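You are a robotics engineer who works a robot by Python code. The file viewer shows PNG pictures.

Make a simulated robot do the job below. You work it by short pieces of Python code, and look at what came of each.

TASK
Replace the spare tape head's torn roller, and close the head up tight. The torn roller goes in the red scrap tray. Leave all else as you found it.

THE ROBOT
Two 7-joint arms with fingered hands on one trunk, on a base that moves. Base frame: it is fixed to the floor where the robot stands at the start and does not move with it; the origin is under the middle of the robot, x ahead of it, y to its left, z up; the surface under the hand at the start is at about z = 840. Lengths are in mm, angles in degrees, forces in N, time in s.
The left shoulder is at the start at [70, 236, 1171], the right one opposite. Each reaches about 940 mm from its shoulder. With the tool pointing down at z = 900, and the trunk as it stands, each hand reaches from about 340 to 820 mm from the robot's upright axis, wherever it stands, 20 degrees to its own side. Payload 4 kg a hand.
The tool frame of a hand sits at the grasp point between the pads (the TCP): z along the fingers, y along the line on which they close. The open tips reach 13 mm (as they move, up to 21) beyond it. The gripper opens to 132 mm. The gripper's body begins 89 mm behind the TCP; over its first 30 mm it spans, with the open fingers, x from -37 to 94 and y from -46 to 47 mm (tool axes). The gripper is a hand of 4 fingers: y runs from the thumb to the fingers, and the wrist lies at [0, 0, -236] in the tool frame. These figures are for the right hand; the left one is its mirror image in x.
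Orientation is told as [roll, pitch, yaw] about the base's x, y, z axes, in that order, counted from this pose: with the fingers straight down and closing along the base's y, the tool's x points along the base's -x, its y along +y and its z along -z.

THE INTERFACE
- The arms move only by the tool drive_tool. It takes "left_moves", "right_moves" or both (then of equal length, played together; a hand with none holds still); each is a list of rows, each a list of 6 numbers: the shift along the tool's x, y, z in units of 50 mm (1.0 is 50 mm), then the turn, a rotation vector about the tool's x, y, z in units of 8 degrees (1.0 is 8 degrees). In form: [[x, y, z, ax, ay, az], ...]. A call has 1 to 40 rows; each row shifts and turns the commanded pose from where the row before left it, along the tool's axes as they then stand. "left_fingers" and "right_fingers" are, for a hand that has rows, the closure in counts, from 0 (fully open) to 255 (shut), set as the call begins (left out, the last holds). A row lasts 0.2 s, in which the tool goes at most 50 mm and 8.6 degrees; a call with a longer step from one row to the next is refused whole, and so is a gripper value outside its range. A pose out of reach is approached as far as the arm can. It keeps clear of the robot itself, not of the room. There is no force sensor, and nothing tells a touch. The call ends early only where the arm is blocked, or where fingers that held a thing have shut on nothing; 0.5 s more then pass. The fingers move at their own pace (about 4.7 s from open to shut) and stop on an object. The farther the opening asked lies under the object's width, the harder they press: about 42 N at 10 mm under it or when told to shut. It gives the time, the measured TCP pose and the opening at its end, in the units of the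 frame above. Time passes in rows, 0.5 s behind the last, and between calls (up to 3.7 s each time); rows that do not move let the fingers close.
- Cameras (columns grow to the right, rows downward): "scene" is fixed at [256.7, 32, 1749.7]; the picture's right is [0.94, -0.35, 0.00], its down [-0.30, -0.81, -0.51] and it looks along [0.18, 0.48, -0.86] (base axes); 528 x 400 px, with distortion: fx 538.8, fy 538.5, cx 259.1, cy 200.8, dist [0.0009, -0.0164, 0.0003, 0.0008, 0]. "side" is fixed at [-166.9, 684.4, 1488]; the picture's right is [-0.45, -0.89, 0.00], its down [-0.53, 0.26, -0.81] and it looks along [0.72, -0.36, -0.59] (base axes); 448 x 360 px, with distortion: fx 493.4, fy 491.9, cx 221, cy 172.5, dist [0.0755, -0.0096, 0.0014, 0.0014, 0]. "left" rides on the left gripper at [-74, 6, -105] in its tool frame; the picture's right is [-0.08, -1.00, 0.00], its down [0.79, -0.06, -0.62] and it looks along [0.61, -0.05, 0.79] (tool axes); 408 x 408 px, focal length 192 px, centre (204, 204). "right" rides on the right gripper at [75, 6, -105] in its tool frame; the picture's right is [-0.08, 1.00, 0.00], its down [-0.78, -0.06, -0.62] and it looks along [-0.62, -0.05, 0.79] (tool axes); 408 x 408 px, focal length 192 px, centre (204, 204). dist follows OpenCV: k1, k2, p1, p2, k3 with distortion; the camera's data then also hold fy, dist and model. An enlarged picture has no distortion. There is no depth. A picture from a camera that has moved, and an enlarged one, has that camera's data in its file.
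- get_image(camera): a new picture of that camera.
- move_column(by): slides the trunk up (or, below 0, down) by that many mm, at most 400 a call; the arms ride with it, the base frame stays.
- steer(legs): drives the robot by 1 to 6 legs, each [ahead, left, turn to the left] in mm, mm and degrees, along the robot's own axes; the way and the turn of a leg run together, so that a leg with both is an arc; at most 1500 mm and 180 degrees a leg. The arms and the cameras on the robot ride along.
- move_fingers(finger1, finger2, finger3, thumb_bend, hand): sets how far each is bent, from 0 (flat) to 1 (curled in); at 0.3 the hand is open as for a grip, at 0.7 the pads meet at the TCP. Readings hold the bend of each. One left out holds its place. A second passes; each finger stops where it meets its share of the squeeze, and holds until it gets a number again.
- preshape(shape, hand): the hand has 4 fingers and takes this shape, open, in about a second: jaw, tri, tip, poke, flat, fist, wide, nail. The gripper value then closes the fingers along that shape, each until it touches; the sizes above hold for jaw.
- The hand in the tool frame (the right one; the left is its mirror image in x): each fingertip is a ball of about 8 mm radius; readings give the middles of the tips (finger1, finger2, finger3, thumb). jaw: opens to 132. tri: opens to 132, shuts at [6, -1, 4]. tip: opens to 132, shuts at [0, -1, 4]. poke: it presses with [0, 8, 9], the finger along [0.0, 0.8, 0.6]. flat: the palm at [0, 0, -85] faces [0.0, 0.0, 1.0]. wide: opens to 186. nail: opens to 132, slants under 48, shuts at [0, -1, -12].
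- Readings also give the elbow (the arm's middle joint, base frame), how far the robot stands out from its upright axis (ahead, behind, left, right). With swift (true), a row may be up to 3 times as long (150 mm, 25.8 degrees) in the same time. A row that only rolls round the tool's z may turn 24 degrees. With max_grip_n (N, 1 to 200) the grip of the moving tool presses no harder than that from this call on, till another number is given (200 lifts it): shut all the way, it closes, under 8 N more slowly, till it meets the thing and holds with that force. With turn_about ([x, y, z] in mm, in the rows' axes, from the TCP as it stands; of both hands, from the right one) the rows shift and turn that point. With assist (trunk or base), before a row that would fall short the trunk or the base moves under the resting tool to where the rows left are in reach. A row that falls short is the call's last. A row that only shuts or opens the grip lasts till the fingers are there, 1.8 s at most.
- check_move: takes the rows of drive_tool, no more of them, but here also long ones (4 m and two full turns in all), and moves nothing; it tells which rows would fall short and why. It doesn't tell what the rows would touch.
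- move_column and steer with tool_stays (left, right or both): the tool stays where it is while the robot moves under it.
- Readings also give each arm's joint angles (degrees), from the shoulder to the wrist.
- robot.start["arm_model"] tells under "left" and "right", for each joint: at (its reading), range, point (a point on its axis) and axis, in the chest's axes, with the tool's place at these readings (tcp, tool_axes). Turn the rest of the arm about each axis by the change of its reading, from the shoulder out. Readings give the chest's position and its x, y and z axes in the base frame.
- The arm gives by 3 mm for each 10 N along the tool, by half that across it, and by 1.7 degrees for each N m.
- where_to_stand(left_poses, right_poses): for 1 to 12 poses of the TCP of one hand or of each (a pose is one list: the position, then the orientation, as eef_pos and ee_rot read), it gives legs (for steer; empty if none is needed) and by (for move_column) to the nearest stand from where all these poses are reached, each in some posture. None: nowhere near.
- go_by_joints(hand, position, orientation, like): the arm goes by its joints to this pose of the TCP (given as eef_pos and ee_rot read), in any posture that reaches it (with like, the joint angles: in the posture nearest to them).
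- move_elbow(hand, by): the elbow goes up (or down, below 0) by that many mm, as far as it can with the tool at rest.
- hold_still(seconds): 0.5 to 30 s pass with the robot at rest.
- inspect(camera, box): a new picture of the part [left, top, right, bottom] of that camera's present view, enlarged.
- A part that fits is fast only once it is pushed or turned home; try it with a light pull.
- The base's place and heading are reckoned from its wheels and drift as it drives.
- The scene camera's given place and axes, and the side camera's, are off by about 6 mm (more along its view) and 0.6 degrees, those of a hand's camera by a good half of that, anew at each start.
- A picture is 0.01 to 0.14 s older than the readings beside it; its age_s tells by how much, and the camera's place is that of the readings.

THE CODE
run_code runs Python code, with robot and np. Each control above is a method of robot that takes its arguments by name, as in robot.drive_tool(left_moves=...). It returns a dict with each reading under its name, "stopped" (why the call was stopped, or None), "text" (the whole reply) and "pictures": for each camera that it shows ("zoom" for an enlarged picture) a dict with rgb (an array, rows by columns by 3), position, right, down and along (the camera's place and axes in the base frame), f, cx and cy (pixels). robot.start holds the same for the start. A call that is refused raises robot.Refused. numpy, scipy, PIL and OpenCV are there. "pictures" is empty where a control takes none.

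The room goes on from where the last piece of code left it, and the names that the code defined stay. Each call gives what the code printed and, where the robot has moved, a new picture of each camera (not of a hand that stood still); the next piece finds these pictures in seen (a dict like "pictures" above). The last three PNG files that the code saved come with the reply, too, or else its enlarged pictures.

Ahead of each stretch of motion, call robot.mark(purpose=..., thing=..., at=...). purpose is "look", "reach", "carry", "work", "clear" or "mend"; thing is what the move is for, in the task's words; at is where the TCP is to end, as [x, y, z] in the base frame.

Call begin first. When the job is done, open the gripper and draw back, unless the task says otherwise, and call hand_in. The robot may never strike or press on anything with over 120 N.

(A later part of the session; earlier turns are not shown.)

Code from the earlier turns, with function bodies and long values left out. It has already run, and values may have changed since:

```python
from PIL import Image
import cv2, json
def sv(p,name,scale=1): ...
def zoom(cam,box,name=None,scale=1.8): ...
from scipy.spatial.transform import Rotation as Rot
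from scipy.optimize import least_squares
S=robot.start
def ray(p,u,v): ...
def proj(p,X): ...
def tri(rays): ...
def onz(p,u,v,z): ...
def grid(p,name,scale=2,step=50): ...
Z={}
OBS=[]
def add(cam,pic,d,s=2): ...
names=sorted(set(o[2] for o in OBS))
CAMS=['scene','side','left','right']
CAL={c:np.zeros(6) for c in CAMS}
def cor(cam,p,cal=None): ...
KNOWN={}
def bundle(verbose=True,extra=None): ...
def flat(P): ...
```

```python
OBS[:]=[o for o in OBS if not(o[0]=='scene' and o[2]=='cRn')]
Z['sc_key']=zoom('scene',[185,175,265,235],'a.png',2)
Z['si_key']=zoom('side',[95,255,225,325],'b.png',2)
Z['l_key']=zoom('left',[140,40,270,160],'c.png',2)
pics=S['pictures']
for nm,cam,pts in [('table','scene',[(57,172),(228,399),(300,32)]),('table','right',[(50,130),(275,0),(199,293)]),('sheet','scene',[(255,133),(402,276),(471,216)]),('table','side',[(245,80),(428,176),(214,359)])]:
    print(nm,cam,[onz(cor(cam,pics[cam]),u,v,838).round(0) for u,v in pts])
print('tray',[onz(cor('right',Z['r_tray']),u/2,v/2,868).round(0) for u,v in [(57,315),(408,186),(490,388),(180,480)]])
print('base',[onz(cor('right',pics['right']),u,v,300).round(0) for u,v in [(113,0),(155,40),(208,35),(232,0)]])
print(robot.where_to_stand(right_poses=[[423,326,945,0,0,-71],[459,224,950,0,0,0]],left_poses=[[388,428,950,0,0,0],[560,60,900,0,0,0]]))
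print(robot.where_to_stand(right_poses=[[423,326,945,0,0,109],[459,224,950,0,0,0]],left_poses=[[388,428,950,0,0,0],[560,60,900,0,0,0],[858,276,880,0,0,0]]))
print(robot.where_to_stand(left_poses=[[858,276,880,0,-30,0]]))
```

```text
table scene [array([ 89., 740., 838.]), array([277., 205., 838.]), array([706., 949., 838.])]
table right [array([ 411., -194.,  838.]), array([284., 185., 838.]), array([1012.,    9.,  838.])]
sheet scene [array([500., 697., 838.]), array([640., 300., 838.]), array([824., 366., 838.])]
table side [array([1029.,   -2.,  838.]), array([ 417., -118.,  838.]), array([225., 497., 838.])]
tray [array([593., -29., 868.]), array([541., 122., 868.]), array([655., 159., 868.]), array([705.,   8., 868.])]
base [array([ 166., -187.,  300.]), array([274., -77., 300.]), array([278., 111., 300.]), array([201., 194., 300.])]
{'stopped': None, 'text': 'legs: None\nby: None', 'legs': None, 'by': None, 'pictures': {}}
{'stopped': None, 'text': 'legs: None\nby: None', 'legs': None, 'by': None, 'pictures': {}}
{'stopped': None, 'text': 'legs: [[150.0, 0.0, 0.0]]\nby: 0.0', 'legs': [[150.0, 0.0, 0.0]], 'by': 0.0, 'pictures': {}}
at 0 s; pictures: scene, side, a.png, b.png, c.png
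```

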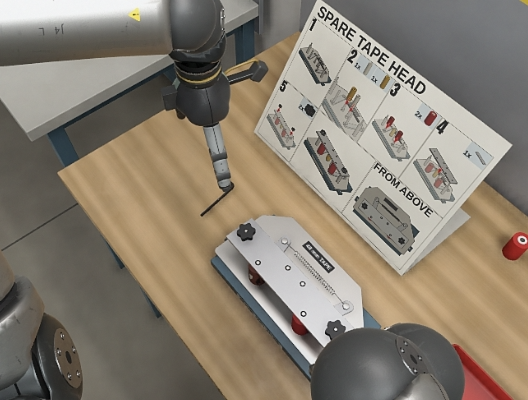

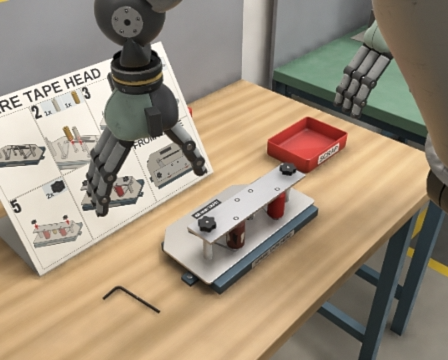

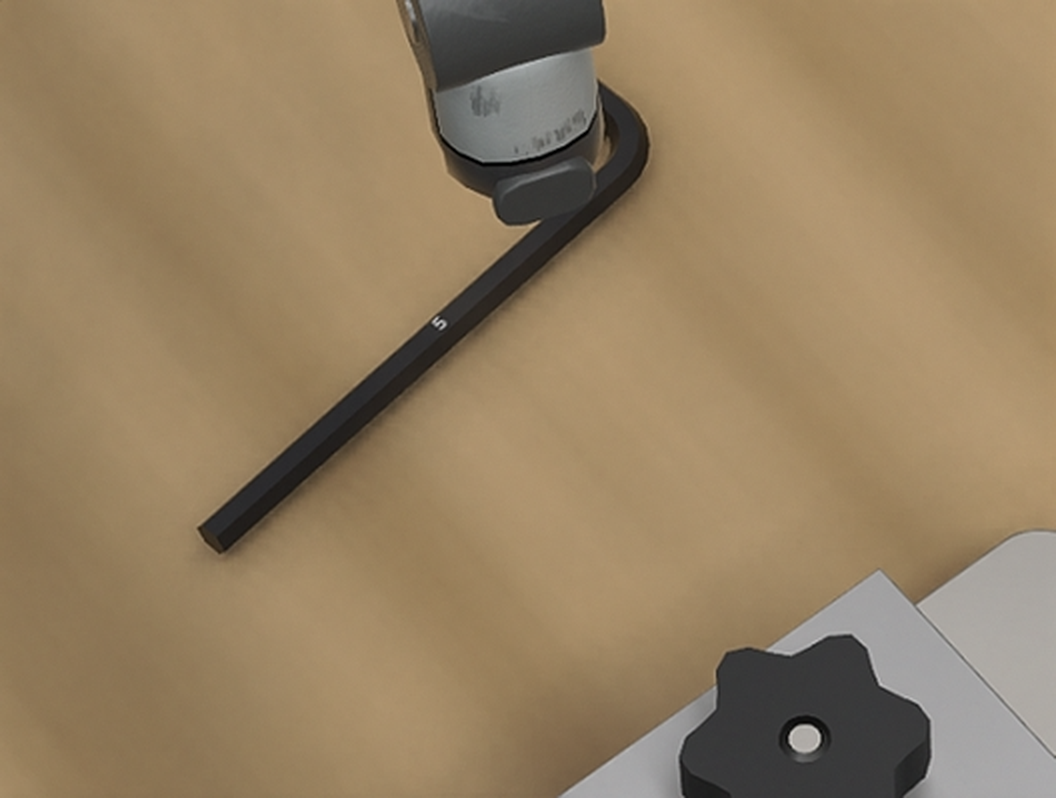

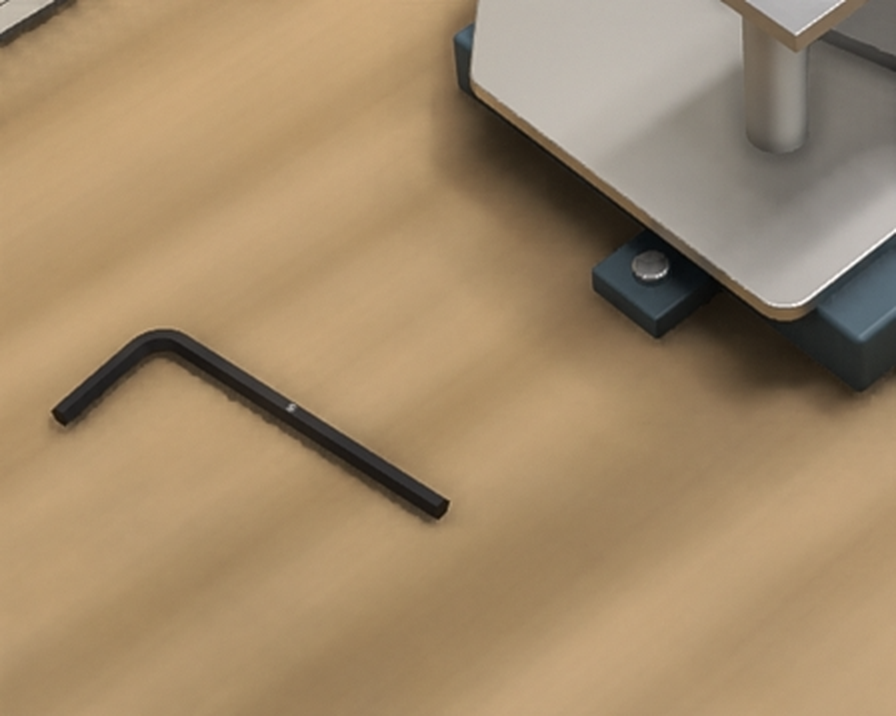

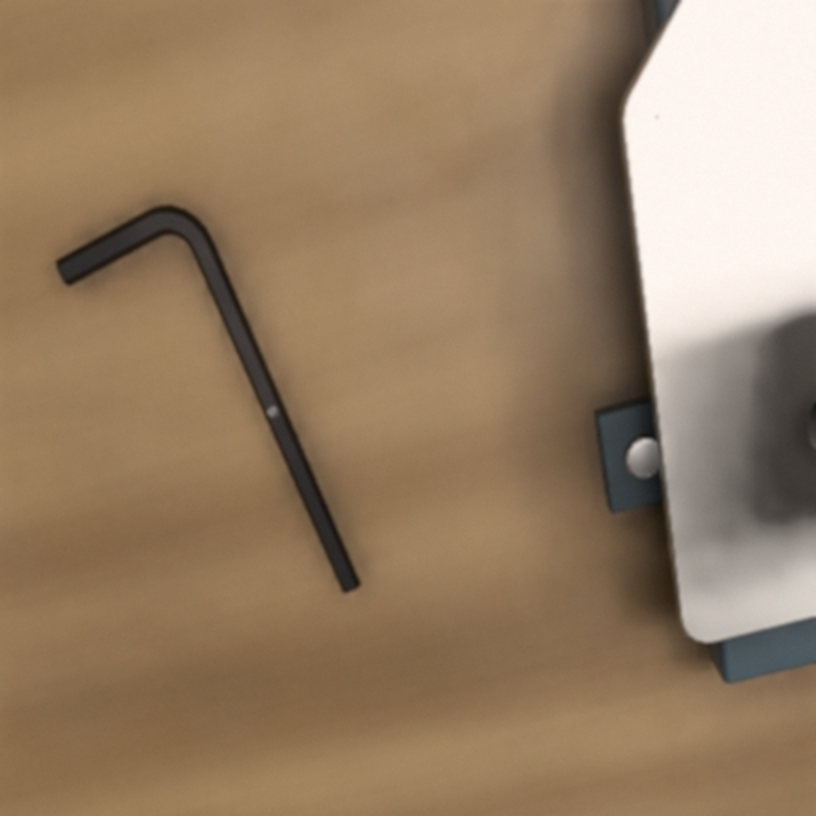

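```python
add('scene',Z['sc_key'],dict(key5=(439,323),kL=(804.5,738),cLf=(878,570)))
add('side',Z['si_key'],dict(key5=(291.5,408),lug=(650,264),baseLn=(861,339)))
add('left',Z['l_key'],dict(key5=(272.5,411),lug=(646,457),baseLn=(731,682)))
P=bundle(extra=flat)
R0=np.diag([-1.,1,-1])
def Rof(rpy): return Rot.from_euler('xyz',rpy,degrees=True).as_matrix()@R0
def rpyof(R): return Rot.from_matrix(R@R0).as_euler('xyz',degrees=True)
AM=S['arm_model']
def fk(h,q,pts=False):
    m=AM[h]; R=np.eye(3); t=np.zeros(3); out=[]
    for i in range(7):
        a=np.array(m['axis'][i]);a=a/np.linalg.norm(a); p=np.array(m['point'][i])
        out.append(R@p+t)
        Ri=Rot.from_rotvec(a*np.radians(q[i]-m['at'][i])).as_matrix()
        t=t+R@(p-Ri@p); R=R@Ri
    T=np.array(m['tool_axes']).T
    if pts: return R@np.array(m['tcp'])+t,R@T,out
    return R@np.array(m['tcp'])+t,R@T
def chest(x=1.2,y=2.4,h=0,z=1170.9): return np.array([x,y,z]),Rot.from_euler('z',h,degrees=True).as_matrix()
def ik(h,pos,R,q0,ch=None,w=0.02):
    c,Rc=ch or chest()
    pl=Rc.T@(np.array(pos,float)-c); Rl=Rc.T@R
    rg=np.array(AM[h]['range']); q0=np.clip(q0,rg[:,0]+.5,rg[:,1]-.5)
    def f(q):
        p,Rq=fk(h,q); return np.r_[p-pl,Rot.from_matrix(Rq@Rl.T).as_rotvec()*300,w*(q-q0)]
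    s=least_squares(f,q0,bounds=(rg[:,0],rg[:,1]),max_nfev=60)
    return s.x,np.linalg.norm(s.fun[:6])
qL=np.array(S['left_joint angles']);qR=np.array(S['right_joint angles'])
for h,q,nm,pos in [('left',qL,'kL',[388,428,950]),('left',qL,'kR',[459,224,950]),('left',qL,'plate',[423,326,940]),('left',qL,'tray',[620,65,900]),('right',qR,'kR',[459,224,950]),('right',qR,'plate',[423,326,940]),('right',qR,'p1',[389,374,930]),('right',qR,'p1up',[389,374,990])]:
    for yaw in (0,-90,90):
        qq,e=ik(h,pos,Rof([0,0,yaw]),q); print(h,nm,yaw,qq.round(0),round(e,1),(fk(h,qq,True)[2][3]+chest()[0]).round(0))
```

```text
scene [ 5.48  1.98 10.4  -0.   -0.09 -0.26]
side [ 2.27 -0.98  1.4   0.08  0.08  0.26]
left [-3.11  0.62  4.84  0.02 -0.15 -0.05]
right [-1.08  1.31 -3.04 -0.07 -0.18  0.14]
bL [455.4 423.3 875.2] sd [1.9 1.8 2.7] [('sc', 0.1), ('le', 0.0)]
baseLn [321.  439.4 859.7] sd [1.8 1.8 2.8] [('sc', 0.1), ('si', 0.2), ('le', 0.2)]
cLf [406.1 457.8 930.6] sd [1.8 1.8 2.4] [('sc', 0.2), ('si', 0.4), ('le', 0.2), ('sc', 0.3)]
cLn [353.9 439.5 930.7] sd [1.8 1.8 2.4] [('sc', 0.2), ('si', 0.1), ('le', 0.2)]
cRn [437.7 199.3 930.8] sd [1.8 1.7 2.4] [('si', 0.3), ('ri', 0.1)]
kL [386.4 430.3 946.3] sd [1.8 1.8 2.4] [('sc', 0.2), ('si', 0.1), ('le', 0.2), ('sc', 0.1)]
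kR [457.2 226.9 946.3] sd [1.9 1.7 2.4] [('sc', 0.1), ('si', 0.1)]
key5 [374.5 564.1 845.2] sd [1.9 2.2 2.9] [('sc', 0.2), ('si', 0.1), ('le', 0.2)]
lab1 [498.4 412.3 865.4] sd [2.1 1.9 2.9] [('sc', 0.1), ('si', 0.3), ('ri', 0.3)]
lab2 [483.5 407.1 865.3] sd [2.  1.9 2.9] [('sc', 0.3), ('ri', 0.3)]
lab3 [507.2 341.3 865.2] sd [2.1 1.8 2.9] [('sc', 0.3), ('si', 0.4)]
lab4 [521.  346.3 865.3] sd [2.1 1.8 2.9] [('sc', 0.2), ('si', 0.2)]
lug [372.3 471.6 851.1] sd [1.9 1.9 2.9] [('si', 0.3), ('le', 0.2)]
new [845.7 273.9 890.2] sd [4.6 2.3 4.1] [('sc', 0.0), ('ri', 0.0)]
p1 [387.4 375.7 931.1] sd [1.8 1.7 2.4] [('sc', 0.0), ('si', 0.1), ('le', 0.1)]
p2 [429.9 350.4 931.1] sd [1.8 1.7 2.4] [('sc', 0.1), ('si', 0.2), ('le', 0.1)]
p3 [442.  316.4 931. ] sd [1.8 1.7 2.4] [('sc', 0.2), ('si', 0.1), ('ri', 0.2)]
p4 [424.2 270.2 931.1] sd [1.8 1.6 2.4] [('sc', 0.3), ('si', 0.1), ('ri', 0.2)]
left kL 0 [  -9.  136.   -6.  125.  -48.   26. -133.] 0.0 [ 139.  479. 1411.]
left kL -90 [ -25.  147.   20.  144.  -54.    8. -172.] 157.2 [ 220.  415. 1429.]
left kL 90 [ -9. 130.  -2. 125. -56.  25. -45.] 0.0 [ 134.  502. 1387.]
left kR 0 [ -38.  147.   37.  121.  -52.   26. -103.] 0.0 [ 273.  409. 1395.]
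left kR -90 [ -39.  147.   45.  132.  -56.   17. -172.] 73.9 [ 275.  406. 1395.]
left kR 90 [-38. 147.  37. 121. -53.  26. -13.] 0.0 [ 273.  409. 1395.]
left plate 0 [ -23.  145.   10.  127.  -40.   26. -114.] 0.0 [ 208.  428. 1427.]
left plate -90 [ -29.  147.   29.  141.  -52.   12. -172.] 107.2 [ 237.  411. 1421.]
left plate 90 [-24. 141.  15. 127. -47.  25. -25.] 0.0 [ 208.  449. 1410.]
left tray 0 [ -66.  147.   64.  101.  -60.   15. -111.] 105.3 [ 354.  401. 1285.]
left tray -90 [ -66.  147.   68.  114.  -63.    4. -172.] 156.3 [ 353.  400. 1287.]
left tray 90 [-66. 147.  64. 101. -60.  15. -21.] 105.3 [ 354.  401. 1285.]
right kR 0 [110. -23. -99.  63. -81.  24.  87.] 16.4 [ 359.  -71. 1273.]
right kR -90 [108. -23. -97.  60. -84.  22. 172.] 19.6 [ 362.  -71. 1262.]
right kR 90 [110. -23. -99.  63. -81.  24.  -3.] 16.4 [ 359.  -71. 1273.]
right plate 0 [109. -23. -97.  70. -71.  19.  97.] 79.8 [ 361.  -71. 1267.]
right plate -90 [ 97. -23. -84.  62. -84.   6. 172.] 88.0 [ 373.  -71. 1213.]
right plate 90 [109. -23. -97.  70. -71.  19.   7.] 79.9 [ 361.  -71. 1267.]
right p1 0 [107. -23. -95.  74. -68.  15. 102.] 111.5 [ 364.  -71. 1257.]
right p1 -90 [ 91. -23. -80.  65. -83.  -1. 172.] 123.6 [ 376.  -71. 1182.]
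right p1 90 [107. -23. -95.  74. -68.  15.  12.] 111.5 [ 364.  -71. 1257.]
right p1up 0 [120. -23. -98.  76. -61.  29. 109.] 109.2 [ 336.  -71. 1323.]
right p1up -90 [101. -23. -80.  64. -84.   9. 172.] 127.3 [ 369.  -71. 1235.]
right p1up 90 [120. -23. -98.  76. -61.  29.  19.] 109.2 [ 336.  -71. 1323.]
at 0 s; pictures: none, as the robot has not moved
```

```python
import time
_A={h:np.array(AM[h]['axis'])/np.linalg.norm(AM[h]['axis'],axis=1)[:,None] for h in AM}
_K={h:[np.array([[0,-a[2],a[1]],[a[2],0,-a[0]],[-a[1],a[0],0]]) for a in _A[h]] for h in AM}
_P={h:np.array(AM[h]['point']) for h in AM}
def fkj(h,q):
    m=AM[h]; R=np.eye(3); t=np.zeros(3); ps=np.zeros((7,3)); ax=np.zeros((7,3))
    d=np.radians(np.array(q)-m['at'])
    for i in range(7):
        p=_P[h][i];K=_K[h][i]; ps[i]=R@p+t; ax[i]=R@_A[h][i]
        Ri=np.eye(3)+np.sin(d[i])*K+(1-np.cos(d[i]))*K@K
        t=t+R@(p-Ri@p); R=R@Ri
    p=R@np.array(m['tcp'])+t
    J=np.r_[np.cross(ax,p-ps).T,ax.T*300]*np.pi/180
    return p,R@np.array(m['tool_axes']).T,J,ps
def ik(h,pos,R,q0,ch=None,it=60,marg=1):
    c,Rc=ch or chest()
    pl=Rc.T@(np.array(pos,float)-c); Rl=Rc.T@R
    rg=np.array(AM[h]['range']); lo=rg[:,0]+marg;hi=rg[:,1]-marg; q=np.clip(np.array(q0,float),lo,hi)
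    for k in range(it):
        p,Rq,J,_=fkj(h,q); e=np.r_[pl-p,cv2.Rodrigues(Rl@Rq.T)[0].ravel()*300]
        n=np.linalg.norm(e)
        if n<0.1: break
        dq=J.T@np.linalg.solve(J@J.T+0.1*np.eye(6),e)
        act=((q<=lo)&(dq<0))|((q>=hi)&(dq>0))
        if act.any():
            J=J*(~act); dq=J.T@np.linalg.solve(J@J.T+0.1*np.eye(6),e)
        dq*=min(1,15/(np.abs(dq).max()+1e-9)); q=np.clip(q+dq,lo,hi)
    return q,n
t=time.time()
for h,q0 in(('left',qL),('right',qR)):
  for cz in (1171,):
    print(h,cz); ys=list(range(500,-501,-50)); print('    ',' '.join('%4d'%y for y in ys))
    for x in range(850,299,-50):
        row=[]
        for y in ys:
            q0c=q0.copy(); yaw=(150 if h=='left' else 90); q0c[6]=0
            q,e=ik(h,[x,y,930],Rof([0,0,yaw]),q0c,chest(z=cz),it=40)
            row.append('%4d'%(q[6]) if e<1 else '   .')
        print('%4d'%x,' '.join(row))
print(time.time()-t)
rng=np.random.default_rng(0)
for h,pos in [('left',[620,65,900]),('left',[388,428,950]),('right',[459,224,950]),('right',[423,326,940]),('left',[846,274,880])]:
    rg=np.array(AM[h]['range']); sols=[]
    for k in range(25):
        q,e=ik(h,pos,Rof([0,0,60]),rng.uniform(rg[:,0],rg[:,1]))
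        sols.append((round(e,1),list(q.round(0)),list((fkj(h,q)[3][3]+chest()[0]).round(0))))
    sols.sort(); print(h,pos)
    for s in sols[:7]: print('  ',s[0],np.array(s[1]),np.array(s[2]))
```

```text
left 1171
      500  450  400  350  300  250  200  150  100   50    0  -50 -100 -150 -200 -250 -300 -350 -400 -450 -500
 850    .    .    .    .    .    .    .    .    .    .    .    .    .    .    .    .    .    .    .    .    .
 800    .    .    .    .    .    .    .    .    .    .    .    .    .    .    .    .    .    .    .    .    .
 750    .    .    .    .    .    .    .    .    .    .    .    .    .    .    .    .    .    .    .    .    .
 700    .    .    .    .    .    .    .    .    .    .    .    .    .    .    .    .    .    .    .    .    .
 650    .    .    .    .    .    .    .    .    .    .    .    .    .    .    .    .    .    .    .    .    .
 600    3    6   10   13   15    .    .    .    .    .    .    .    .    .    .    .    .    .    .    .    .
 550    6   12   18   23   26   29    .    .    .    .    .    .    .    .    .    .    .    .    .    .    .
 500    6   13   20   28   33   38   41    .    .    .    .    .    .    .    .    .    .    .    .    .    .
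 450    5   13   21   29   38   44   50   53    .    .    .    .    .    .    .    .    .    .    .    .    .
 400    4   13   21   31   40   49   57   62    .    .    .    .    .    .    .    .    .    .    .    .    .
 350    3   12   21   32   43   54   63   71    .    .    .    .    .    .    .    .    .    .    .    .    .
 300    0   10   20    .    .    .    .    .    .    .    .    .    .    .    .    .    .    .    .    .    .
right 1171
      500  450  400  350  300  250  200  150  100   50    0  -50 -100 -150 -200 -250 -300 -350 -400 -450 -500
 850    .    .    .    .    .    .    .    .    .    .    .    .    .    .    .    .    .    .    .    .    .
 800    .    .    .    .    .    .    .    .    .    .    .    .    .    .    .    .    .    .    .    .    .
 750    .    .    .    .    .    .    .    .    .    .    .    .    .    .    .    .    .    .    .    .    .
 700    .    .    .    .    .    .    .    .    .    .    .    .  -49  -52  -56  -60  -66  -73    .    .    .
 650    .    .    .    .    .    .    .    .    .  -34  -34  -35  -37  -40  -44  -50  -56  -63  -70  -79  -88
 600    .    .    .    .    .    .    .    .  -24  -22  -23  -24  -27  -31  -36  -42  -48  -55  -63  -70  -78
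 550    .    .    .    .    .    .    .  -17  -13  -12  -13  -16  -19  -23  -29  -35  -42  -49  -57  -65  -73
 500    .    .    .    .    .    .    .   -4   -3   -3   -4   -7  -11  -15  -21  -28  -36  -44  -52  -60  -69
 450    .    .    .    .    .    .    .    4    5    5    4    1   -2   -7  -14  -22  -30  -38  -47  -57  -66
 400    .    .    .    .    .    .   11   13   14   14   13   10    6    0   -6  -15  -24  -34  -44    .    .
 350    .    .    .    .    .    .   20   22   23   24   23   20   16   10    1   -8  -19  -30    .    .    .
 300    .    .    .    .    .    .   28   31   33   34   33   31    .    .    .    .    .    .    .    .    .
2.375562906265259
left [620, 65, 900]
   0.0 [ 102.    9. -105.   64.  -83.   16.  -65.] [ 411.  258. 1236.]
   0.0 [ 102.    9. -105.   64.  -83.   16.  -65.] [ 411.  258. 1236.]
   62.6 [  44.  -10.  -17.   75.   12. -114.  159.] [326. 167. 947.]
   62.7 [  43.  -10.  -17.   76.   11. -114.  160.] [325. 166. 946.]
   62.7 [  44.  -10.  -17.   76.   11. -114.  160.] [325. 166. 946.]
   63.2 [  42.  -13.  -10.   77.   -6. -114.  171.] [318. 153. 943.]
   63.4 [  42.  -13.  -11.   76.   -4. -114.  170.] [319. 155. 944.]
left [388, 428, 950]
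   0.0 [-16. 111.  19. 123. -81.  18. -79.] [ 133.  556. 1294.]
   0.0 [-13. 114.  14. 123. -76.  20. -79.] [ 132.  548. 1313.]
   0.0 [-11. 146. -13. 126. -34.  28. -70.] [ 153.  435. 1445.]
   0.0 [110. -21.  93. 122.  83.  18. -42.] [ 385.  142. 1284.]
   0.0 [110. -21.  93. 122.  83.  18. -42.] [ 385.  143. 1284.]
   0.0 [110. -21.  94. 123.  83.  18. -42.] [ 384.  143. 1286.]
   0.0 [111. -21.  95. 123.  81.  18. -43.] [ 382.  143. 1293.]
right [459, 224, 950]
   19.4 [110. -22. -98.  64. -81.  23.  27.] [ 362.  -77. 1272.]
   19.4 [110. -22. -98.  64. -81.  23.  27.] [ 362.  -77. 1272.]
   19.5 [108. -22. -96.  63. -83.  21.  26.] [ 364.  -77. 1266.]
   19.5 [108. -22. -96.  63. -83.  21.  26.] [ 364.  -77. 1266.]
   19.5 [108. -22. -96.  63. -83.  21.  26.] [ 364.  -77. 1266.]
   106.7 [  38.  -22.  -56.   86.   36. -114. -122.] [276. -81. 937.]
   106.9 [  38.  -22.  -56.   87.   35. -114. -121.] [275. -81. 936.]
right [423, 326, 940]
   85.5 [ 99. -22. -86.  68. -83.   7.  32.] [ 374.  -76. 1224.]
   85.5 [ 99. -22. -86.  68. -83.   7.  32.] [ 374.  -76. 1224.]
   85.5 [ 99. -22. -86.  68. -83.   7.  32.] [ 374.  -76. 1224.]
   85.5 [ 99. -22. -86.  68. -83.   7.  32.] [ 374.  -76. 1224.]
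   95.4 [104. -22. -92.  68. -82.  17.  31.] [ 369.  -76. 1248.]
   137.9 [  32.  -22.  -62.   95.   27. -114. -108.] [248. -79. 916.]
   138.4 [  33.  -22.  -63.   94.   30. -114. -109.] [252. -79. 919.]
left [846, 274, 880]
   59.2 [ 75.   3.   1.  21.   0. -91. 147.] [ 412.  253. 1113.]
   60.2 [ 76.   3.   1.  18.   0. -91. 147.] [ 413.  253. 1121.]
   60.3 [ 76.   3.   1.  18.   0. -91. 147.] [ 413.  253. 1122.]
   60.5 [ 84.   3.   0.   3.   0. -83. 147.] [ 417.  254. 1168.]
   60.5 [ 84.   3.   0.   3.   0. -83. 147.] [ 417.  254. 1168.]
   60.5 [ 84.   3.   0.   3.   0. -83. 147.] [ 417.  254. 1168.]
   60.5 [ 84.   3.   0.   3.   0. -83. 147.] [ 417.  254. 1168.]
at 0 s; pictures: none, as the robot has not moved
```

```python
for h,q0 in(('left',qL),('right',qR)):
  for cz in (970,1070,1270,1370):
    print(h,cz); ys=list(range(400,-401,-50)); print('    ',' '.join('%4d'%y for y in ys))
    for x in range(800,299,-50):
        row=[]
        for y in ys:
            q0c=q0.copy(); yaw=(150 if h=='left' else 90); q0c[6]=0
            q,e=ik(h,[x,y,940],Rof([0,0,yaw]),q0c,chest(z=cz),it=40)
            row.append('%4d'%(q[6]) if e<1 else '   .')
        if any(r!='   .' for r in row): print('%4d'%x,' '.join(row))
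```

```text
left 970
      400  350  300  250  200  150  100   50    0  -50 -100 -150 -200 -250 -300 -350 -400
 500   -1    5   12    .    .    .    .    .    .    .    .    .    .    .    .    .    .
 450    4   13   21   28    .    .    .    .    .    .    .    .    .    .    .    .    .
 400    7   17   27   36   43    .    .    .    .    .    .    .    .    .    .    .    .
 350    8   20   31   42   52   59    .    .    .    .    .    .    .    .    .    .    .
 300    7   20   33   47   60   70    .    .    .    .    .    .    .    .    .    .    .
left 1070
      400  350  300  250  200  150  100   50    0  -50 -100 -150 -200 -250 -300 -350 -400
 600   -5    0    .    .    .    .    .    .    .    .    .    .    .    .    .    .    .
 550    8   13   18   21    .    .    .    .    .    .    .    .    .    .    .    .    .
 500   15   21   27   32   35    .    .    .    .    .    .    .    .    .    .    .    .
 450   18   26   33   40   46   48    .    .    .    .    .    .    .    .    .    .    .
 400   18   28   38   46   54   59    .    .    .    .    .    .    .    .    .    .    .
 350   18   29   40   51   61   69    .    .    .    .    .    .    .    .    .    .    .
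 300   18   29    .    .    .    .    .    .    .    .    .    .    .    .    .    .    .
left 1270
      400  350  300  250  200  150  100   50    0  -50 -100 -150 -200 -250 -300 -350 -400
 600   14   16    .    .    .    .    .    .    .    .    .    .    .    .    .    .    .
 550   20   25   28   30    .    .    .    .    .    .    .    .    .    .    .    .    .
 500   21   28   34   38    .    .    .    .    .    .    .    .    .    .    .    .    .
 450   21   29   38   44   48    .    .    .    .    .    .    .    .    .    .    .    .
 400   21   30   40   48   55    .    .    .    .    .    .    .    .    .    .    .    .
 350   20   31   41   52   61    .    .    .    .    .    .    .    .    .    .    .    .
 300   19    .    .    .    .    .    .    .    .    .    .    .    .    .    .    .    .
left 1370
      400  350  300  250  200  150  100   50    0  -50 -100 -150 -200 -250 -300 -350 -400
 500   21   28    .    .    .    .    .    .    .    .    .    .    .    .    .    .    .
 450   20   28   36    .    .    .    .    .    .    .    .    .    .    .    .    .    .
 400   19   28   37   44    .    .    .    .    .    .    .    .    .    .    .    .    .
 350   16   27   37   48    .    .    .    .    .    .    .    .    .    .    .    .    .
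 300   12   25   37   50    .    .    .    .    .    .    .    .    .    .    .    .    .
right 970
      400  350  300  250  200  150  100   50    0  -50 -100 -150 -200 -250 -300 -350 -400
 600    .    .    .    .    .    .    .    .  -43  -43  -44  -47  -51  -57  -62    .    .
 550    .    .    .    .    .    .  -15  -31  -30  -31  -33  -37  -42  -47  -54    .    .
 500    .    .    .    .    .   10  -20  -19  -19  -21  -24  -28  -33  -40  -47  -55    .
 450    .    .    .    .    .  -12   -9   -8   -9  -11  -15  -20  -26  -33  -41    .    .
 400    .    .    .    .    .   -1    0    1    0   -2   -6  -12  -19  -27  -36    .    .
 350    .    .    .    .    4    8   10   11   10    7    2   -3  -11  -21    .    .    .
 300    .    .    .    .   13   17   20   21   20   17   13    5   -4    .    .    .    .
right 1070
      400  350  300  250  200  150  100   50    0  -50 -100 -150 -200 -250 -300 -350 -400
 650    .    .    .    .    .    .    .    .  -44  -46  -46  -49  -52  -57  -63  -70  -77
 600    .    .    .    .    .    .    1  -33  -31  -32  -34  -37  -42  -47  -53  -60  -67
 550    .    .    .    .    .    .  -21  -20  -20  -21  -24  -28  -33  -39  -45  -52  -60
 500    .    .    .    .    .  -12   -9   -9  -10  -12  -15  -19  -25  -31  -38  -46  -55
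 450    .    .    .    .    .   -1    0    0    0   -3   -6  -11  -17  -25  -33  -41  -50
 400    .    .    .    .    5    8   10   10    9    6    2   -2   -9  -18  -27  -37    .
 350    .    .    .    .   14   17   19   20   19   16   12    6   -1  -11  -22    .    .
 300    .    .    .    .   23   27   29   30   30   27   23    .    .    .    .    .    .
right 1270
      400  350  300  250  200  150  100   50    0  -50 -100 -150 -200 -250 -300 -350 -400
 700    .    .    .    .    .    .    .    .    .  -38  -44  -47  -51  -56  -61  -67  -73
 650    .    .    .    .    .    .    .  -31  -31  -32  -34  -38  -42  -47  -53  -59  -66
 600    .    .    .    .    .    .  -21  -20  -21  -23  -26  -30  -35  -40  -46  -53  -60
 550    .    .    .    .    .  -20  -11  -11  -12  -15  -18  -23  -28  -34  -41  -48  -56
 500    .    .    .    .    .   -3   -2   -2   -4   -7  -11  -16  -21  -28  -36  -44  -52
 450    .    .    .    .    .    5    6    5    3    0   -3   -8  -15  -22  -31  -40  -49
 400    .    .    .    .    8   14   14   14   12    9    4    0   -8  -16  -26  -36  -46
 350    .    .    .    .   16   22   23   23   21   18   14    7    0  -10  -21  -33  -44
 300    .    .    .    .    .   30   32   32   31   29   24    .    .    .    .    .    .
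right 1370
      400  350  300  250  200  150  100   50    0  -50 -100 -150 -200 -250 -300 -350 -400
 700    .    .    .    .    .    .    .    .    .    .  -40  -46  -50  -54  -59  -63    .
 650    .    .    .    .    .    .    .    .  -31  -32  -35  -38  -42  -47  -52  -58  -64
 600    .    .    .    .    .    .    .  -21  -22  -24  -27  -31  -36  -41  -47  -53  -60
 550    .    .    .    .    .    .  -12  -12  -14  -17  -20  -25  -30  -36  -42  -49  -56
 500    .    .    .    .    .   -4   -4   -5   -7  -10  -14  -19  -24  -31  -38  -46  -54
 450    .    .    .    .    .    3    3    2    0   -3   -7  -12  -19  -27  -35  -43  -52
 400    .    .    .    .   -3   11   11   10    8    4    0   -6  -13  -22  -31  -41  -50
 350    .    .    .    .    6   19   19   18   16   12    7    0   -7  -17  -28  -39  -50
 300    .    .    .    .    .   27   27   27   25   22   16    9   -1  -13  -26  -38  -50
at 0 s; pictures: none, as the robot has not moved
```

```python
z=zoom('side',[270,160,448,360],'a.png',2)
z2=zoom('scene',[0,100,260,400],'b.png',2)
z3=zoom('right',[0,0,300,220],'c.png',2)
```

```text
at 0 s; pictures: a.png, b.png, c.png
```

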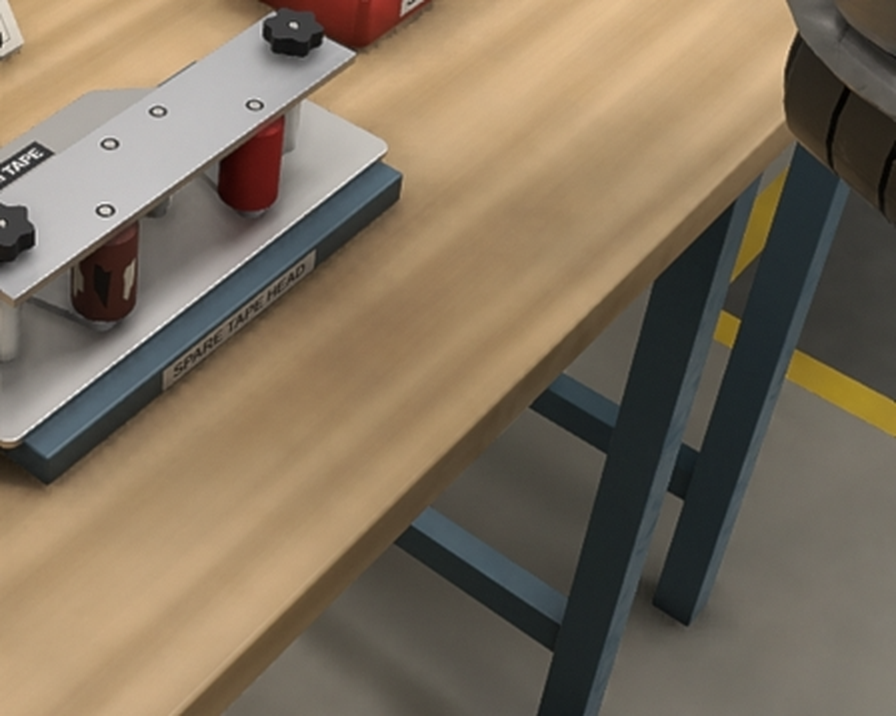

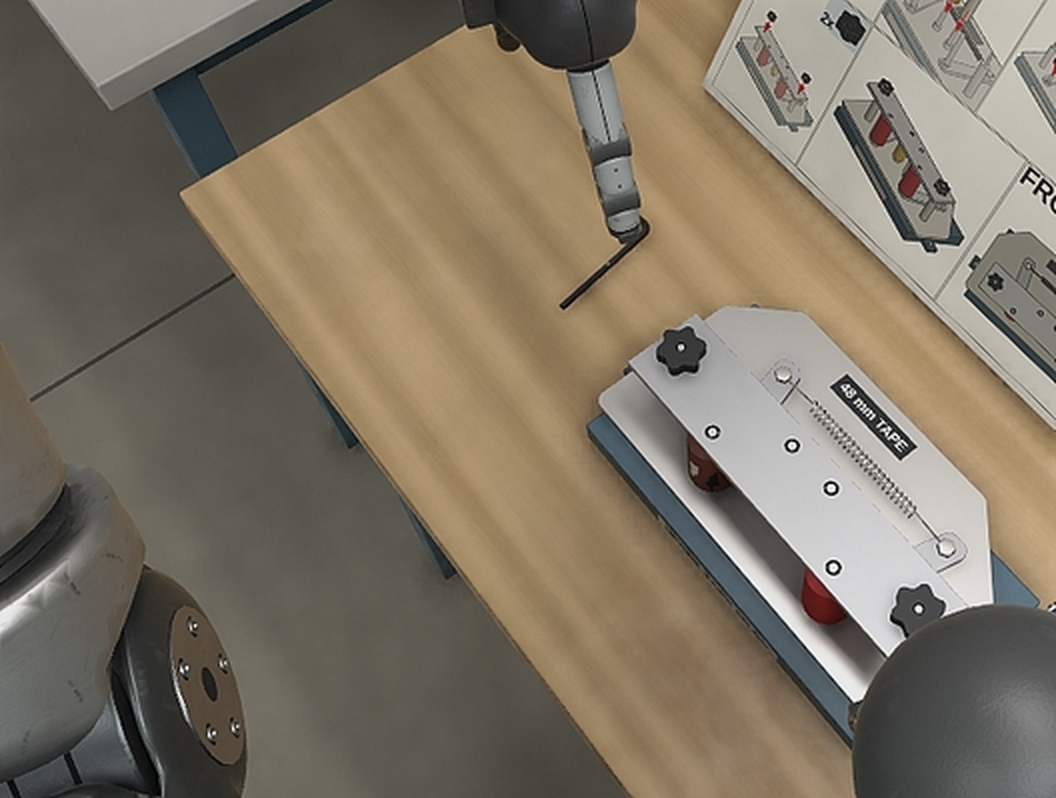

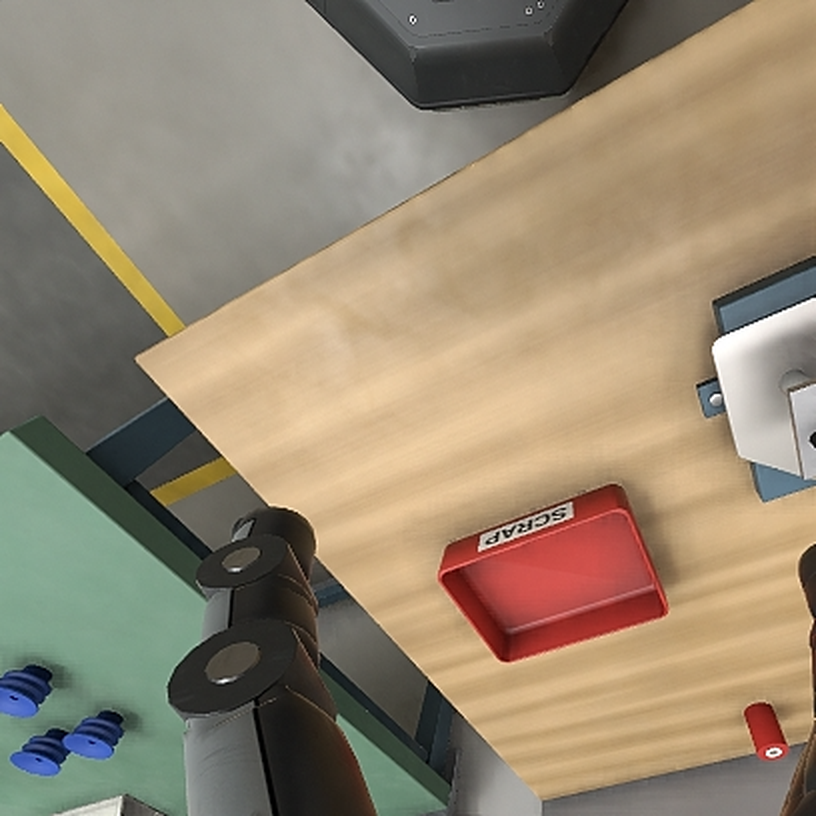

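```python
def Rlean(az,lean,flip=False):
    # tool z leans toward azimuth az; camera side (tool +x for right) toward the back unless flip
    R=Rof([0,-lean,az])
    return R@Rot.from_euler('z',180,degrees=True).as_matrix() if flip else R
def track(h,q,p0,R0_,p1,R1,ch,n=12,marg=3):
    rv=Rot.from_matrix(R0_.T@R1).as_rotvec(); worst=0
    for k in range(1,n+1):
        s=k/n; q,e=ik(h,np.array(p0)*(1-s)+np.array(p1)*s,R0_@Rot.from_rotvec(rv*s).as_matrix(),q,ch,marg=marg); worst=max(worst,e)
    return q,worst
def world(h,q,ch):
    p,R,_,ps=fkj(h,q); return ch[0]+ch[1]@p,ch[1]@R,(ch[1]@ps.T).T+ch[0]
for st in [(75,28,19),(85,35,19),(70,45,15),(85,10,24)]:
    ch=chest(*st); print('STAND',st)
    q=qL; p,R,_=world('left',q,ch); print(' left at',p.round(0))
    for nm,pp,RR in [('kL',[386,430,948],Rof([0,0,20])),('plate',[422,329,938],Rof([0,0,109])),('up',[422,329,990],Rof([0,0,109]))]:
        q,e=track('left',q,p,R,pp,RR,ch); p,R=pp,RR; print('  L',nm,q.round(0),round(e,1))
    q=qR; p,R,_=world('right',q,ch); print(' right at',p.round(0))
    for nm,pp,RR in [('kR',[457,227,948],Rof([0,0,20])),('p1',[387,376,915],Rlean(60,30)),('p1up',[387,376,990],Rlean(60,30)),('tray',[620,65,890],Rlean(30,30)),('new',[846,274,880],Rlean(30,30)),('newup',[846,274,920],Rlean(30,30)),('new20',[846,274,880],Rlean(30,20)),('new40',[846,274,880],Rlean(30,40))]:
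        q,e=track('right',q,p,R,pp,RR,ch); p,R=pp,RR; print('  R',nm,q.round(0),round(e,1),world('right',q,ch)[2][3].round(0))
```

```text
STAND (75, 28, 19)
 left at [ 242.  638. 1081.]
  L kL [ -27.  144.   22.  128.  -47.   26. -107.] 0.0
  L plate [-50. 144.  56. 126. -65.  21.  -5.] 0.1
  L up [-44. 143.  59. 125. -68.  28.  -6.] 0.0
 right at [ 426.  230. 1089.]
  R kR [ 116.    1. -103.  101.  -73.   24.   99.] 0.0 [ 506.  -52. 1320.]
  R p1 [ 117.  -15. -106.  105.  -56.  -10.   81.] 0.0 [ 456.   35. 1312.]
  R p1up [124. -12. -99. 105. -60.  -2.  80.] 0.1 [ 448.   12. 1352.]
  R tray [ 117.   37. -124.  127.  -56.  -22.   74.] 0.0 [ 532. -263. 1289.]
  R new [  98.   -4. -125.   41.  -47.   12.   46.] 0.1 [ 524.  -15. 1204.]
  R newup [ 102.   -4. -124.   42.  -50.   14.   46.] 0.0 [ 522.  -18. 1228.]
  R new20 [  92.  -18. -144.   12.  -50.   42.   45.] 11.6 [ 484.   47. 1157.]
  R new40 [  98.    5. -120.   58.  -42.   -7.   48.] 4.7 [ 545.  -64. 1206.]
STAND (85, 35, 19)
 left at [ 252.  645. 1081.]
  L kL [ -26.  144.   22.  130.  -46.   25. -105.] 0.0
  L plate [-50. 144.  56. 128. -64.  20.  -3.] 0.1
  L up [-44. 143.  59. 127. -67.  28.  -4.] 0.0
 right at [ 436.  237. 1089.]
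  R kR [ 116.    2. -102.  104.  -73.   23.  101.] 0.0 [ 518.  -49. 1320.]
  R p1 [ 117.  -15. -105.  107.  -57.  -11.   83.] 0.0 [ 465.   42. 1313.]
  R p1up [124. -12. -98. 107. -61.  -2.  82.] 0.1 [ 457.   18. 1354.]
  R tray [ 117.   38. -123.  130.  -58.  -23.   75.] 0.0 [ 541. -262. 1287.]
  R new [ 100.   -1. -123.   48.  -48.    8.   48.] 0.1 [ 541.  -25. 1213.]
  R newup [ 103.   -1. -122.   49.  -51.   10.   48.] 0.0 [ 539.  -28. 1236.]
  R new20 [  94.  -16. -144.   18.  -49.   40.   47.] 1.3 [ 501.   47. 1172.]
  R new40 [  99.    7. -119.   63.  -42.  -10.   49.] 0.1 [ 558.  -69. 1211.]
STAND (70, 45, 15)
 left at [ 279.  642. 1081.]
  L kL [ -23.  144.   17.  131.  -44.   25. -103.] 0.0
  L plate [-45. 144.  50. 129. -60.  21.   0.] 0.1
  L up [-39. 143.  52. 128. -63.  29.  -1.] 0.0
 right at [ 434.  222. 1089.]
  R kR [ 117.   -0. -103.  100.  -72.   24.   96.] 0.0 [ 490.  -55. 1321.]
  R p1 [ 117.  -16. -106.  105.  -55.  -10.   78.] 0.0 [ 447.   29. 1312.]
  R p1up [124. -12. -98. 105. -59.  -2.  78.] 0.1 [ 438.    6. 1352.]
  R tray [ 116.   35. -123.  125.  -54.  -20.   70.] 0.0 [ 510. -266. 1288.]
  R new [  97.  -10. -127.   33.  -47.   16.   43.] 0.1 [ 500.    2. 1192.]
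  R newup [ 101.  -10. -126.   35.  -49.   18.   43.] 0.0 [ 499.   -0. 1216.]
  R new20 [  91.  -20. -144.   10.  -49.   43.   44.] 21.5 [ 471.   47. 1152.]
  R new40 [  98.    0. -120.   54.  -40.   -4.   46.] 15.4 [ 525.  -54. 1202.]
STAND (85, 10, 24)
 left at [ 198.  633. 1081.]
  L kL [ -33.  144.   29.  124.  -50.   26. -112.] 0.1
  L plate [-60. 144.  68. 122. -74.  19. -11.] 0.1
  L up [-54. 144.  71. 121. -77.  26. -12.] 0.0
 right at [ 417.  242. 1089.]
  R kR [ 116.    4. -103.  103.  -73.   23.  104.] 0.0 [ 530.  -47. 1318.]
  R p1 [ 117.  -14. -107.  105.  -58.  -10.   84.] 0.0 [ 469.   45. 1312.]
  R p1up [ 124.  -11. -100.  105.  -62.   -2.   83.] 0.1 [ 462.   21. 1353.]
  R tray [ 118.   39. -124.  131.  -60.  -23.   80.] 0.0 [ 562. -255. 1289.]
  R new [ 101.    3. -124.   51.  -48.    7.   50.] 0.1 [ 556.  -34. 1218.]
  R newup [ 104.    4. -123.   52.  -51.    9.   50.] 0.0 [ 553.  -37. 1241.]
  R new20 [  95.  -11. -139.   21.  -53.   35.   45.] 0.1 [ 516.   37. 1180.]
  R new40 [ 100.   10. -121.   65.  -43.  -11.   52.] 0.1 [ 572.  -73. 1217.]
at 0 s; pictures: none, as the robot has not moved
```

```python
def projN(p,X):
    M=np.array([p['right'],p['down'],p['along']],float).T
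    c=(np.array(X,float)-p['position'])@np.linalg.inv(M).T
    x,y=c[...,0]/c[...,2],c[...,1]/c[...,2]
    if p.get('dist') is not None:
        k1,k2,p1,p2,k3=p['dist']; r2=x*x+y*y; s=1+k1*r2+k2*r2**2+k3*r2**3
        x,y=x*s+2*p1*x*y+p2*(r2+2*x*x), y*s+p1*(r2+2*y*y)+2*p2*x*y
    return np.stack([p['cx']+p['f']*x,p['cy']+p.get('fy',p['f'])*y],-1)
def rect(cam,p,c,half=25,res=10,gridmm=5):
    # top view on the plane z=c[2]; x to the right, y up
    q=cor(cam,p); n=int(2*half*res); g=(np.arange(n)+.5)/res-half
    X=np.stack(list(np.meshgrid(c[0]+g,c[1]-g))+[np.full((n,n),c[2])],-1)
    uv=(projN(q,X)-0.5).astype(np.float32)
    im=cv2.remap(p['rgb'],uv[...,0],uv[...,1],cv2.INTER_CUBIC)
    if gridmm:
        ov=im.copy()
        for k in np.arange(-(half//gridmm)*gridmm,half+1,gridmm):
            a=int(round((k+half)*res)); col=(255,255,0) if k==0 else (0,255,255)
            cv2.line(ov,(a,0),(a,n),col,1); cv2.line(ov,(0,a),(n,a),col,1)
        im=cv2.addWeighted(im,.7,ov,.3,0)
    return im
def zat(cam,X,w=60,base=None):
    p=base or robot.get_image(camera=cam)['pictures'][cam]
    u,v=proj(cor(cam,p),X); H,W=p['rgb'].shape[:2]; hh=w*H/W
    box=[int(max(0,u-w/2)),int(max(0,v-hh/2)),int(min(W,u+w/2)),int(min(H,v+hh/2))]
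    return robot.inspect(camera=cam,box=box)['pictures']['zoom']
def gam(im,g=0.6): return (255*(im/255.)**g).astype(np.uint8)
for k in('kL','kR'):
    Z['sc_'+k]=zat('scene',P[k],50); Z['si_'+k]=zat('side',P[k]-[0,0,5],44)
sv(np.hstack([gam(rect('scene',Z['sc_'+k],P[k]-[0,0,.5])) for k in('kL','kR')]),'a.png')
sv(np.hstack([gam(Z['si_'+k]['rgb']) for k in('kL','kR')]),'b.png',1.4)
sv(np.hstack([gam(rect('side',Z['si_'+k],P[k]-[0,0,.5])) for k in('kL','kR')]),'c.png')
Z['si_torn']=zat('side',P['p1']-[0,0,30],70)
Z['sc_all0']=zoom('scene',[200,200,390,390]); Z['si_all0']=zoom('side',[155,150,330,300])
```

```text
at 0 s; pictures: a.png, b.png, c.png
```

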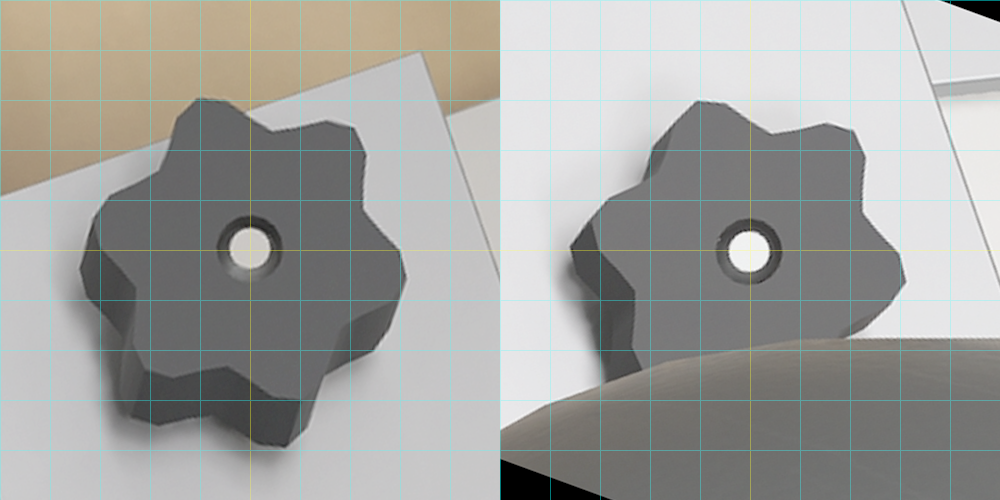

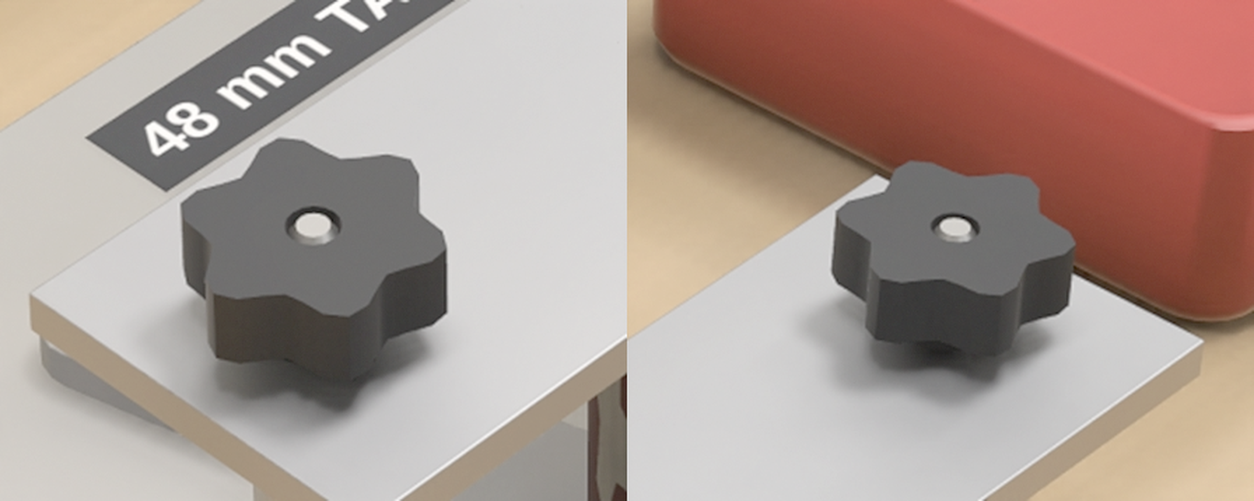

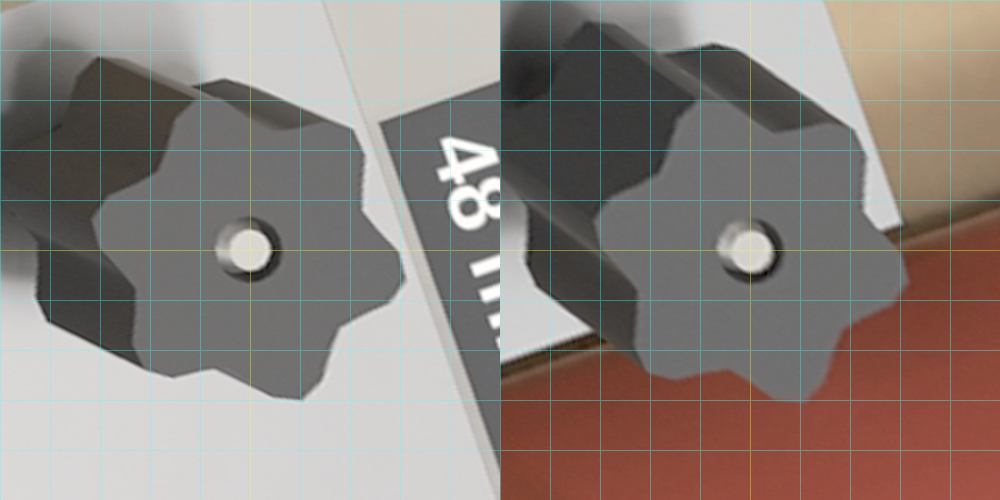

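```python
def show(r,hs=('left','right')):
    print('t',r['time'],'stopped',r['stopped'],'base',r['robot x, y, heading'],'chest',r['chest position'])
    for h in hs: print(h,r[h+'_eef_pos'],r[h+'_ee_rot'],'gap',r[h+'_finger_gap'],'q',r[h+'_joint angles'],'\n   tips',r[h+'_fingertips'],r[h+'_bend'])
robot.mark(purpose='reach',thing='knobs of the spare tape head',at=[436,237,1089])
r=robot.steer(legs=[[89,21,19]],tool_stays='left'); show(r); LAST=r
```

```text
t 3.5 stopped None base [85.7, 36.1, 19.5] chest [86.0, 37.3, 1171.0]
left [356.1, 530.1, 1077.9] [0.0, 0.3, 0.6] gap 131.6 q [-4.4, 147.1, 7.1, 118.7, -53.5, 46.9, -147.7] 
   tips [[-22.9, 73.6, 4.8], [0.5, 73.5, 4.9], [22.9, 73.1, 5.2], [0.7, -75.8, 4.9]] [0.3, 0.3, 0.3, 0.3]
right [436.5, 246.1, 1084.6] [-0.1, 0.2, 19.5] gap 132.1 q [129.1, 0.7, -92.0, 96.0, -83.7, 38.6, 96.8] 
   tips [[22.9, 73.8, 5.4], [0.2, 74.2, 4.7], [-23.7, 74.2, 5.6], [-0.6, -75.1, 4.5]] [0.3, 0.3, 0.3, 0.3]
at 3 s; pictures: scene, right, left, side
```

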